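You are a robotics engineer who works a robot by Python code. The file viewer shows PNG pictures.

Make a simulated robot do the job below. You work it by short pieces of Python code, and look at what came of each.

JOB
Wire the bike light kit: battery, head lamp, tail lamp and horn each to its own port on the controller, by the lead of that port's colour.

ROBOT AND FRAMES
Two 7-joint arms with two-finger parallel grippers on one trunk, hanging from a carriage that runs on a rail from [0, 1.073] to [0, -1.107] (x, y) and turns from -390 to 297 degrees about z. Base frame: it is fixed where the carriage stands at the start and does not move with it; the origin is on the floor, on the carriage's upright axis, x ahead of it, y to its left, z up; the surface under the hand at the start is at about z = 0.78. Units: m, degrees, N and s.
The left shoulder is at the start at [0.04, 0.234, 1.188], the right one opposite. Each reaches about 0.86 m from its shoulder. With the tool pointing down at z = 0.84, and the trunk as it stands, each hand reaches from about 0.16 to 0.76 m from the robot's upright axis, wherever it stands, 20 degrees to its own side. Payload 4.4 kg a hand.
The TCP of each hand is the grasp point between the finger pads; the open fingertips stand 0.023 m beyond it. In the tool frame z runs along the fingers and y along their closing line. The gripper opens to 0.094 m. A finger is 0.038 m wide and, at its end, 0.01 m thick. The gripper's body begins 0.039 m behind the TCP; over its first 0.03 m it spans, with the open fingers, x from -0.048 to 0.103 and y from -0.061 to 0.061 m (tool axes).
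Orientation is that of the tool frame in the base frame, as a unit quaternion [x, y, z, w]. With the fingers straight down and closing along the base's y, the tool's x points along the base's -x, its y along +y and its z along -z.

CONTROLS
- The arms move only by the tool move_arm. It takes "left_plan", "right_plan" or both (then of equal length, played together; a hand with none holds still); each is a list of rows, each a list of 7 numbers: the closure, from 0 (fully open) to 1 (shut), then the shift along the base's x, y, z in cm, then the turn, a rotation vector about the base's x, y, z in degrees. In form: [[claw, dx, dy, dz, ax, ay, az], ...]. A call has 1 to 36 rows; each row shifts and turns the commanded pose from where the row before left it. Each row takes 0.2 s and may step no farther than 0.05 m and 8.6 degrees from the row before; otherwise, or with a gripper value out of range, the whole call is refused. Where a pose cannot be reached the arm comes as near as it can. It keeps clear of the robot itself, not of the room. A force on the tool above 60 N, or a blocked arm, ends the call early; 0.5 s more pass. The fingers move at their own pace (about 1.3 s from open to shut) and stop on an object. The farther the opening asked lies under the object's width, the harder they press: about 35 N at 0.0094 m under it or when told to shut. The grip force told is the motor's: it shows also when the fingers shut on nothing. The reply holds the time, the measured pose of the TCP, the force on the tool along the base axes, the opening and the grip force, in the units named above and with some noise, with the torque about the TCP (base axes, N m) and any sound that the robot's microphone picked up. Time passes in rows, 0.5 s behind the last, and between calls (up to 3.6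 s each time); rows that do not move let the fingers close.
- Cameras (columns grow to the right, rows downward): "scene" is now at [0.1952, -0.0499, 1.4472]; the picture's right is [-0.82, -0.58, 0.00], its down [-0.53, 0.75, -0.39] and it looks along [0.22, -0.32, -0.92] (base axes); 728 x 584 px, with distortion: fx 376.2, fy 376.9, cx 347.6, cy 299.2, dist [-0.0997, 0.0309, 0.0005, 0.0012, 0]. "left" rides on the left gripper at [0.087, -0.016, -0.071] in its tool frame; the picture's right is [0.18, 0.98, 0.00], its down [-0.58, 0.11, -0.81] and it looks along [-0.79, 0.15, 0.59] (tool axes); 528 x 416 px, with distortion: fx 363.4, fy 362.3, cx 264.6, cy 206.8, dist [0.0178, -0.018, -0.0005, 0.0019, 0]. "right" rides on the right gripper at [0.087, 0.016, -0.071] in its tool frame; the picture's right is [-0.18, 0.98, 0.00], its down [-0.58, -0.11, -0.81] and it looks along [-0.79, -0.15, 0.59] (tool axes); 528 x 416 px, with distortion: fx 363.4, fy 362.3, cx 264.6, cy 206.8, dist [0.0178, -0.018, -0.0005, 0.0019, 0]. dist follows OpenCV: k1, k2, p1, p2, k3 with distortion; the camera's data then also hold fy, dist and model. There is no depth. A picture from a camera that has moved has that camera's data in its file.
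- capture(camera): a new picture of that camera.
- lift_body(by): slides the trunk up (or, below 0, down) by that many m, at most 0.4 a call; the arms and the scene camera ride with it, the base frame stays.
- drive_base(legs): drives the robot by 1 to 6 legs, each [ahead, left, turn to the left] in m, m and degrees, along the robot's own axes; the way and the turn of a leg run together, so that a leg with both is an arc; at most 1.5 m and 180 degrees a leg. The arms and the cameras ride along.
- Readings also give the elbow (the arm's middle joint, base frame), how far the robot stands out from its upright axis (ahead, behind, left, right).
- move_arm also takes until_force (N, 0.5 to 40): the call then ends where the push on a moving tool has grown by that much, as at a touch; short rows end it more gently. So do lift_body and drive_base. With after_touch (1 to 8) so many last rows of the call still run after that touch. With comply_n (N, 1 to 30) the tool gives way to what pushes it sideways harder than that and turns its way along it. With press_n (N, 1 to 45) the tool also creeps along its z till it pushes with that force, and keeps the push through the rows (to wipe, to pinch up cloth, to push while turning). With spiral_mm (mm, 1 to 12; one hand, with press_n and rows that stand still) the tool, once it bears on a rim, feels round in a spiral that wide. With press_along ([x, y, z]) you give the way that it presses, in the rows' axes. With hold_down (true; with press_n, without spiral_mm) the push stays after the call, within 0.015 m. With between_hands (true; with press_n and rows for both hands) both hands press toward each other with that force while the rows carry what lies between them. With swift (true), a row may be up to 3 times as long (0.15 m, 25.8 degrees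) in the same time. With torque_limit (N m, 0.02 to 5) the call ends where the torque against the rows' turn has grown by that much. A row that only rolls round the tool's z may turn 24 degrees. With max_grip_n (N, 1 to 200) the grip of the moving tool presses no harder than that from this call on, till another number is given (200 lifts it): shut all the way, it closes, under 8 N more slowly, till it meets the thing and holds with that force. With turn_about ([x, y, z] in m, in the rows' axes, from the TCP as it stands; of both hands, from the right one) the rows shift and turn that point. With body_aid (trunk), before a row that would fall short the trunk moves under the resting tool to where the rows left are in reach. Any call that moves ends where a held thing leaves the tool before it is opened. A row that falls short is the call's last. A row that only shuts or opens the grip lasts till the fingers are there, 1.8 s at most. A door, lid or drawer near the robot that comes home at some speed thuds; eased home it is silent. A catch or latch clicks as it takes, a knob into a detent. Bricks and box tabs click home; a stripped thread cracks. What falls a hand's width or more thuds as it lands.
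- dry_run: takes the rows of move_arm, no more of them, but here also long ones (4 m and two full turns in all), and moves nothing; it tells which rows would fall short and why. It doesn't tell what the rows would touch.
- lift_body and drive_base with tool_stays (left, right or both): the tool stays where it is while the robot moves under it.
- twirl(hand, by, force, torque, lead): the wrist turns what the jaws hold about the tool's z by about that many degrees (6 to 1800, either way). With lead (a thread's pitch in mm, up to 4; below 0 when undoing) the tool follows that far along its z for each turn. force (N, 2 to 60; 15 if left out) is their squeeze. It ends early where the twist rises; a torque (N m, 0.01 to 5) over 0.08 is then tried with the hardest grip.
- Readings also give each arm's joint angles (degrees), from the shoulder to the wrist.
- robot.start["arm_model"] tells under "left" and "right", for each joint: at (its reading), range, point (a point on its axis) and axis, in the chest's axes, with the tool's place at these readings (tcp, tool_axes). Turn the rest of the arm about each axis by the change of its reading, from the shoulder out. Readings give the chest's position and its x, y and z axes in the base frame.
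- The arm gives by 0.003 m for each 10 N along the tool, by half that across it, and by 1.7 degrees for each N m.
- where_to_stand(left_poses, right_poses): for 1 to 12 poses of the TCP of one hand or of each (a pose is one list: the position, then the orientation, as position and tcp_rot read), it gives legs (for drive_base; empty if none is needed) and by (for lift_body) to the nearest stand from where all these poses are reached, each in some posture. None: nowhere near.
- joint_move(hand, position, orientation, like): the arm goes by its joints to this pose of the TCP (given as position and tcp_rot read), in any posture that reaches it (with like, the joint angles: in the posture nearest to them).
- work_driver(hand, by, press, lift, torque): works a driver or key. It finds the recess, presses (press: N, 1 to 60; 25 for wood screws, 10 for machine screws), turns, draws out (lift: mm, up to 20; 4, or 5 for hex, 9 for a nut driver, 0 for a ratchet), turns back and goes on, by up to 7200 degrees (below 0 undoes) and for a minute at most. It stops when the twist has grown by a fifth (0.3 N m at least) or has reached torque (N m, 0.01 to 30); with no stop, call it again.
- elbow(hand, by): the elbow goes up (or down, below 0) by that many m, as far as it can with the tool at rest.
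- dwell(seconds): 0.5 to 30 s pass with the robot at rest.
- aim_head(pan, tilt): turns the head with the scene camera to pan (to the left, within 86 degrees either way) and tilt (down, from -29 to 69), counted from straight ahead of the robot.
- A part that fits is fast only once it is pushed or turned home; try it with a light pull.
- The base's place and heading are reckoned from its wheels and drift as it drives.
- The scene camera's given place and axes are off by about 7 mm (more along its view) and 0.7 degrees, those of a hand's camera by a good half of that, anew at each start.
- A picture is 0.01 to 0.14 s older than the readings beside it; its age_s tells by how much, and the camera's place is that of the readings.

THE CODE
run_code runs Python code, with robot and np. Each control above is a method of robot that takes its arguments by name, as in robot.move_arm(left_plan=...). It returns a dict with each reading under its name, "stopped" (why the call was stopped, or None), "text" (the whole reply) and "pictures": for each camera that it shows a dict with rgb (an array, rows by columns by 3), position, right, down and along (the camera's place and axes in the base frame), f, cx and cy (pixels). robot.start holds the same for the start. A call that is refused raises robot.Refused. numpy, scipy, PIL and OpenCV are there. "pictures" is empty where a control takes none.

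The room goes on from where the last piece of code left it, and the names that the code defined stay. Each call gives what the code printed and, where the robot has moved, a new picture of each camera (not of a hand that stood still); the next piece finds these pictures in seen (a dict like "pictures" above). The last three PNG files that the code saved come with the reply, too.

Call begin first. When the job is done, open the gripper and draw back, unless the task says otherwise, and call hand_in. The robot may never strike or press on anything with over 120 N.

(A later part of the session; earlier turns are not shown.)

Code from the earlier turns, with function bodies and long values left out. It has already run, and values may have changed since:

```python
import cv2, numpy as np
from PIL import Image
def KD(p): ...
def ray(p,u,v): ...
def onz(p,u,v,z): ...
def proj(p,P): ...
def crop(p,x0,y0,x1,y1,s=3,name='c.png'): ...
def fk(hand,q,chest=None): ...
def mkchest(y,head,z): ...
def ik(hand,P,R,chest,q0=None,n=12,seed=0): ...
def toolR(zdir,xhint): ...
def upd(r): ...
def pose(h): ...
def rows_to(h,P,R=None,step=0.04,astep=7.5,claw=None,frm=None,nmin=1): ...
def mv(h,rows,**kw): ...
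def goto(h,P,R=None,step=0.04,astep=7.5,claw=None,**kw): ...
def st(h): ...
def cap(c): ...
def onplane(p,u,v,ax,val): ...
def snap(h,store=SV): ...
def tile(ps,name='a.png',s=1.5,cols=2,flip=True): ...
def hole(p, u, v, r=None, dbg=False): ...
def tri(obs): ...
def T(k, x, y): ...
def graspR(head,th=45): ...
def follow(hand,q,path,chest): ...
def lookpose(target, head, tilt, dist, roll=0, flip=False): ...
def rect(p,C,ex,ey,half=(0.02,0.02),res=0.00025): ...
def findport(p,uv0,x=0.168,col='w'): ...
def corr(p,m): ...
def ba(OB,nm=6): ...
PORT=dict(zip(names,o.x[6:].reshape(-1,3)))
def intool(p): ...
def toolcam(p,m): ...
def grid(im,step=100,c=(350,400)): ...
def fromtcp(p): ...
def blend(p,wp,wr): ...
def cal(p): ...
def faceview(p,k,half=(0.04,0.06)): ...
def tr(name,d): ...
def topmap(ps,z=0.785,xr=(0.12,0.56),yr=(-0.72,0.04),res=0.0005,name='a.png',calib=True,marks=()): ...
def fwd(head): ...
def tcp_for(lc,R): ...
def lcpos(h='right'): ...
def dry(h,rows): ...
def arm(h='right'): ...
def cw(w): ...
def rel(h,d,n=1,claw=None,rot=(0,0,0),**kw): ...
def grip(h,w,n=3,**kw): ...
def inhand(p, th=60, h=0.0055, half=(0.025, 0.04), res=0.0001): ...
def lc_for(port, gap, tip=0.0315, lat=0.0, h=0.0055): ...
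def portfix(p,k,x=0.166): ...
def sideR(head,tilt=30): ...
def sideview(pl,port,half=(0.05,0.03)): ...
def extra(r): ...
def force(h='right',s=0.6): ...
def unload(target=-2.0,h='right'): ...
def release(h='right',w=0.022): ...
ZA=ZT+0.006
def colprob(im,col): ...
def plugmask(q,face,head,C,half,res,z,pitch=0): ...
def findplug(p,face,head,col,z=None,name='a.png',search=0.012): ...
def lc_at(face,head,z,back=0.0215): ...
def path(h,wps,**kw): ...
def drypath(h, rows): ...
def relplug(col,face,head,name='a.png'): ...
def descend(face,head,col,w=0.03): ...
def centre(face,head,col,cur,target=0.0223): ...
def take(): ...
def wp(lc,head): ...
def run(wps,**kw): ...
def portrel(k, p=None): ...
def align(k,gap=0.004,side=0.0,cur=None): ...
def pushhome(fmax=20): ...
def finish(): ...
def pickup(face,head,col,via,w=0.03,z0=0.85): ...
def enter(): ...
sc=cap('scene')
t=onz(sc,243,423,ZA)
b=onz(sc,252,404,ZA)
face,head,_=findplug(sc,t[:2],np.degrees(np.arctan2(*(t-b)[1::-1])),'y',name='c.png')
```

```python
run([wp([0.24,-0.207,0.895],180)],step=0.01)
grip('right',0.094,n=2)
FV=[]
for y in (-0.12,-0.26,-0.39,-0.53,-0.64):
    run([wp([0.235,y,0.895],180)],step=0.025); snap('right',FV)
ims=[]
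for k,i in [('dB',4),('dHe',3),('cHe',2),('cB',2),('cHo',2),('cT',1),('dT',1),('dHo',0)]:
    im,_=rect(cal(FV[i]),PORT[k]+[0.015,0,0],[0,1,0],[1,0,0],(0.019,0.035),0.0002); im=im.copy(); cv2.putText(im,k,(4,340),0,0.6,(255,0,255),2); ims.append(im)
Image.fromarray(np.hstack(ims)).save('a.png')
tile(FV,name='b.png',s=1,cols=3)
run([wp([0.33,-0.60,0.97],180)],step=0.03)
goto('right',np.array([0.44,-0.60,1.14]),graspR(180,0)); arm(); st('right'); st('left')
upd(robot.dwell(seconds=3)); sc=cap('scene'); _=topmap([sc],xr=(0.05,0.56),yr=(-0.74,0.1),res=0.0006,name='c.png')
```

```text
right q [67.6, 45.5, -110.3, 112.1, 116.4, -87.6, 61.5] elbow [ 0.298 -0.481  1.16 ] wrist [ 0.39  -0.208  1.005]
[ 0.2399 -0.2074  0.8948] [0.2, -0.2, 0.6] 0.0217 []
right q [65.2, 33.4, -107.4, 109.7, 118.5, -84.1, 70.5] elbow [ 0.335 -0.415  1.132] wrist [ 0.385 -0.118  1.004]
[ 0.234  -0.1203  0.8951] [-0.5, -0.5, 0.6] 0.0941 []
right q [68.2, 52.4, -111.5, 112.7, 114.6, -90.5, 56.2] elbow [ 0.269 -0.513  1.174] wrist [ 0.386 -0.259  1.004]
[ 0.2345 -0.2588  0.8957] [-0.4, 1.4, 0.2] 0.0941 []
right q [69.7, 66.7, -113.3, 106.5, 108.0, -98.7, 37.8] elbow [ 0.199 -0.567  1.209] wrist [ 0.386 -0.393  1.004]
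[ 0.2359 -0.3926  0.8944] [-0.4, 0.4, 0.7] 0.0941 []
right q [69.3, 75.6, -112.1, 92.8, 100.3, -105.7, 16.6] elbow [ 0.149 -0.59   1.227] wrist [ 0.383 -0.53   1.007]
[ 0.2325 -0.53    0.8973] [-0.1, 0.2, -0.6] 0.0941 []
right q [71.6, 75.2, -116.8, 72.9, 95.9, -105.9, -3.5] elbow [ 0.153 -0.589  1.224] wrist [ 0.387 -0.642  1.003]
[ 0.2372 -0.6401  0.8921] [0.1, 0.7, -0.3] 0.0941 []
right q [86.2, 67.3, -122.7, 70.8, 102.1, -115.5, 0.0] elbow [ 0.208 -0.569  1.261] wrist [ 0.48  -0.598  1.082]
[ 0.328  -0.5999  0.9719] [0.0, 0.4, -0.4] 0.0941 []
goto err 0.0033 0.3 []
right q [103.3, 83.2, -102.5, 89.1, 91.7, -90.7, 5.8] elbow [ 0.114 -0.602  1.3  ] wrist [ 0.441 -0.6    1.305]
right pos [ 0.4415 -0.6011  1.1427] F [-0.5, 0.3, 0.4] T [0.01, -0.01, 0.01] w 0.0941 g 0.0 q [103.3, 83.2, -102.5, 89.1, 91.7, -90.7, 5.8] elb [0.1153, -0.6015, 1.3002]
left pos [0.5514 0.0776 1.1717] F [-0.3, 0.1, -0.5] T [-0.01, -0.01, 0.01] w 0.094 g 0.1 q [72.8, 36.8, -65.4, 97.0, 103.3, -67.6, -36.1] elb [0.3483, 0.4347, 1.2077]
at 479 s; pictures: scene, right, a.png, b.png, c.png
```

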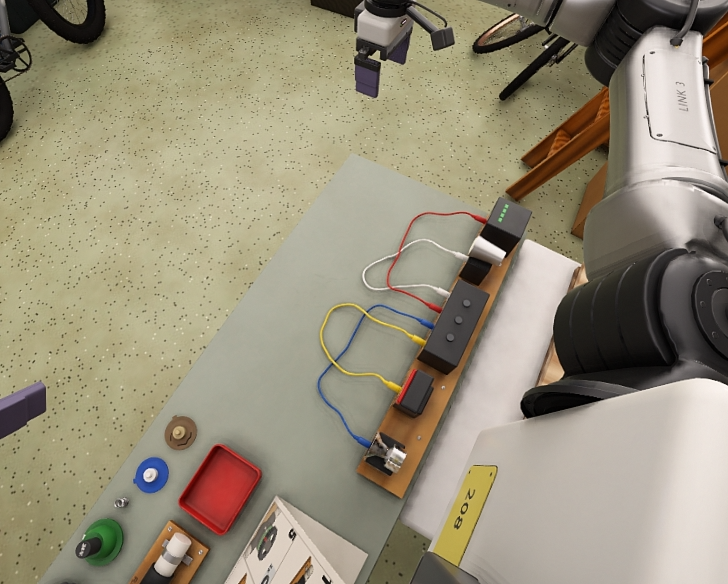

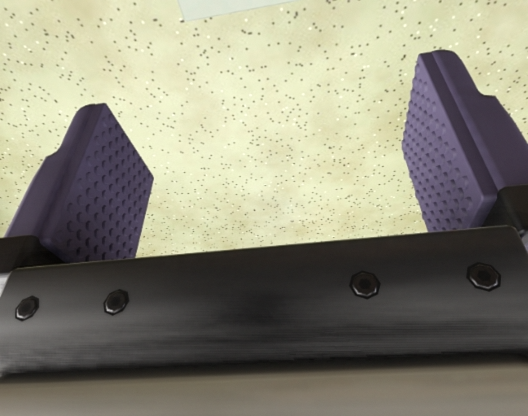

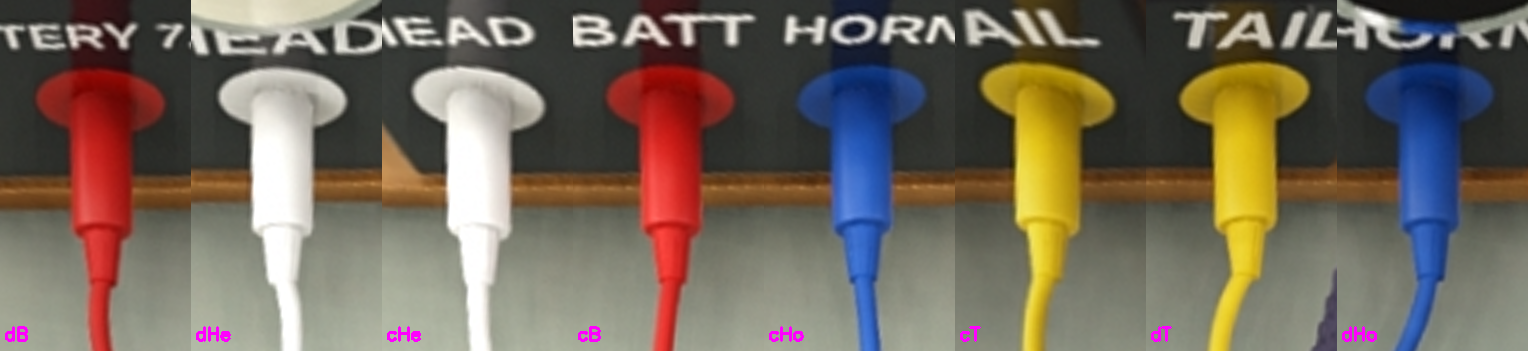

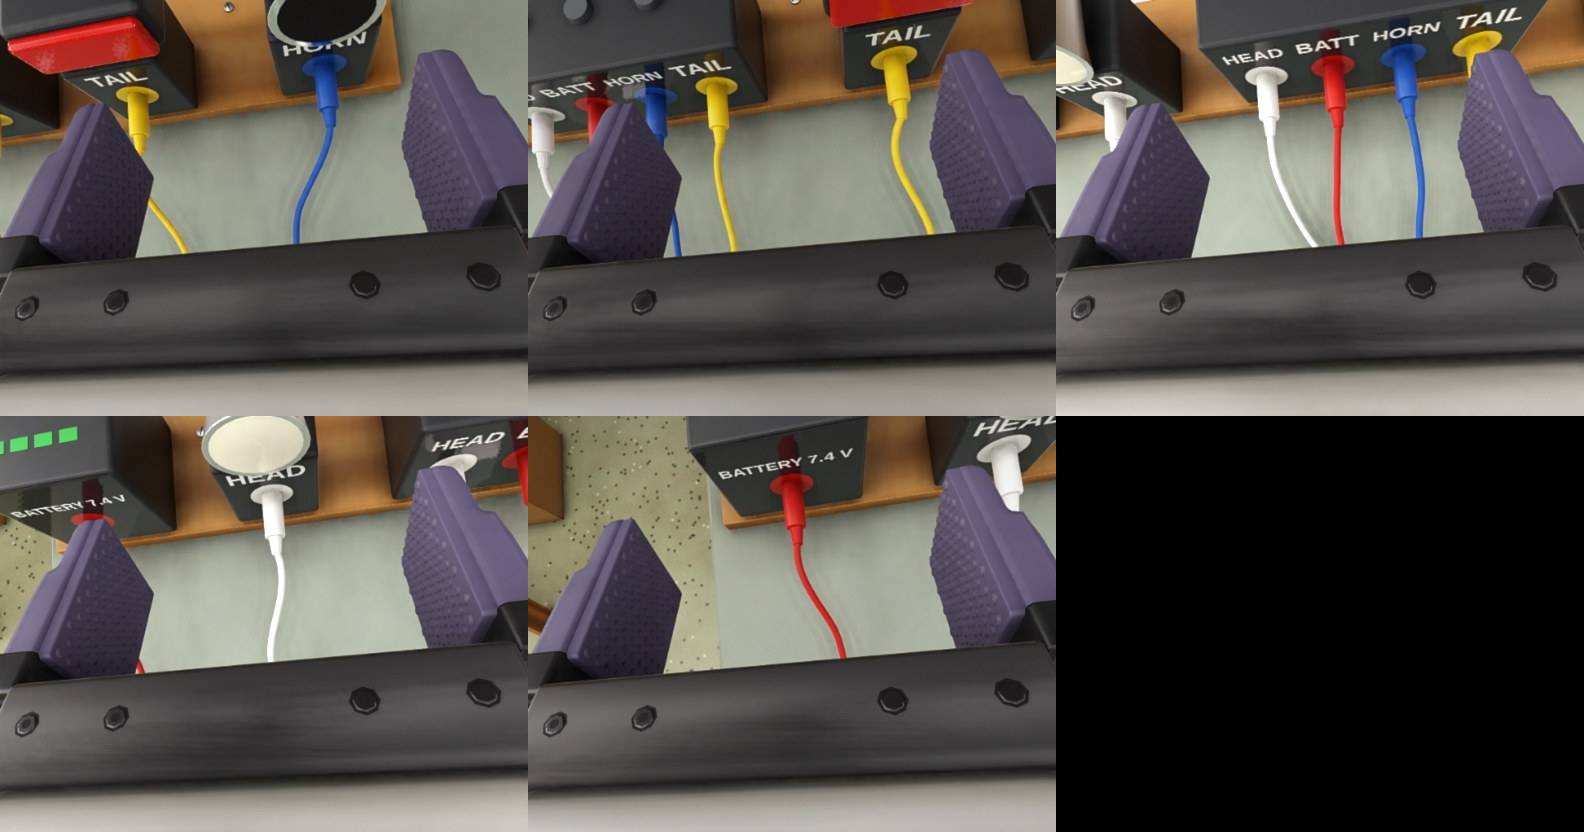

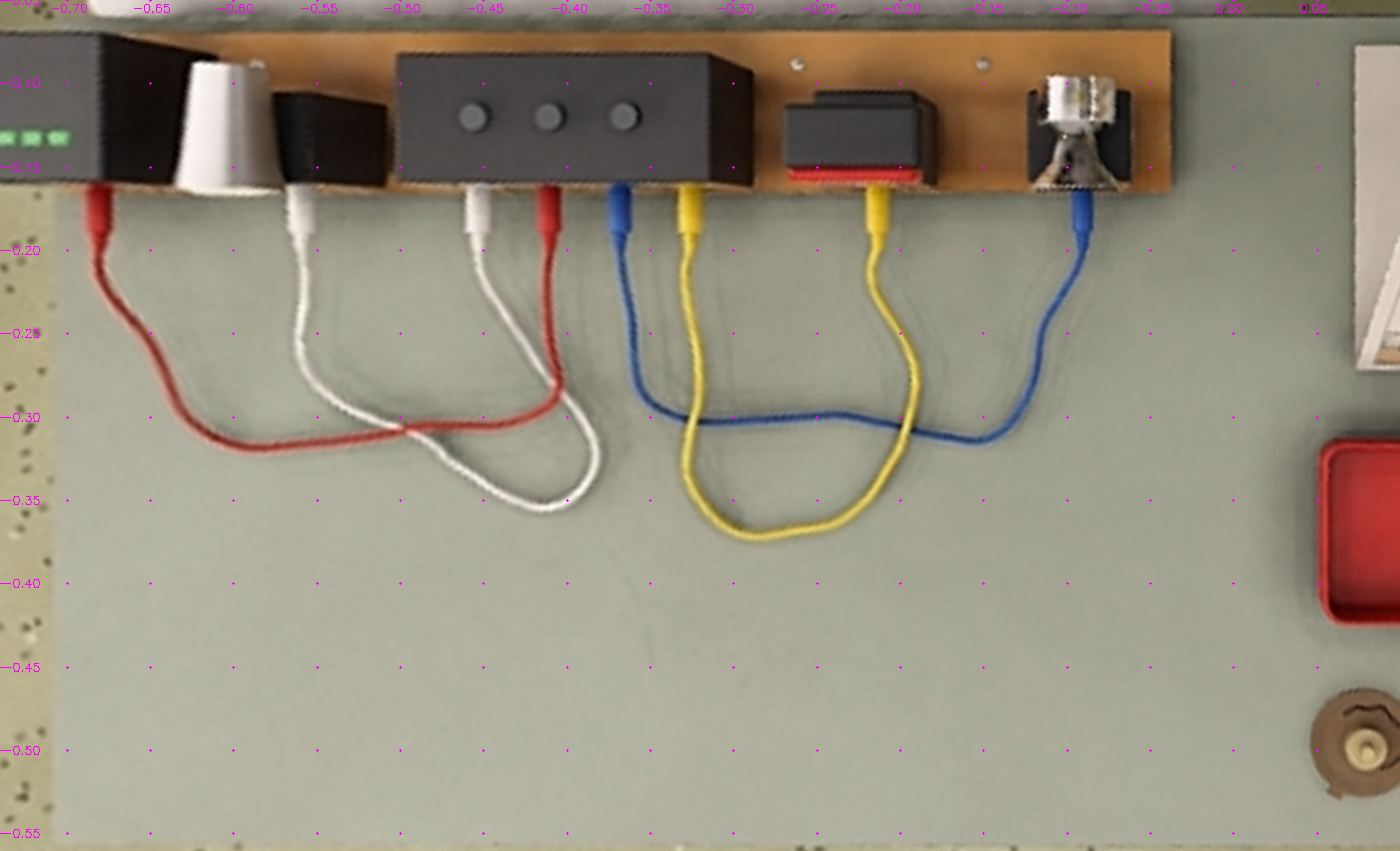

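Request:
hand_in()

```text
Handed in.
```

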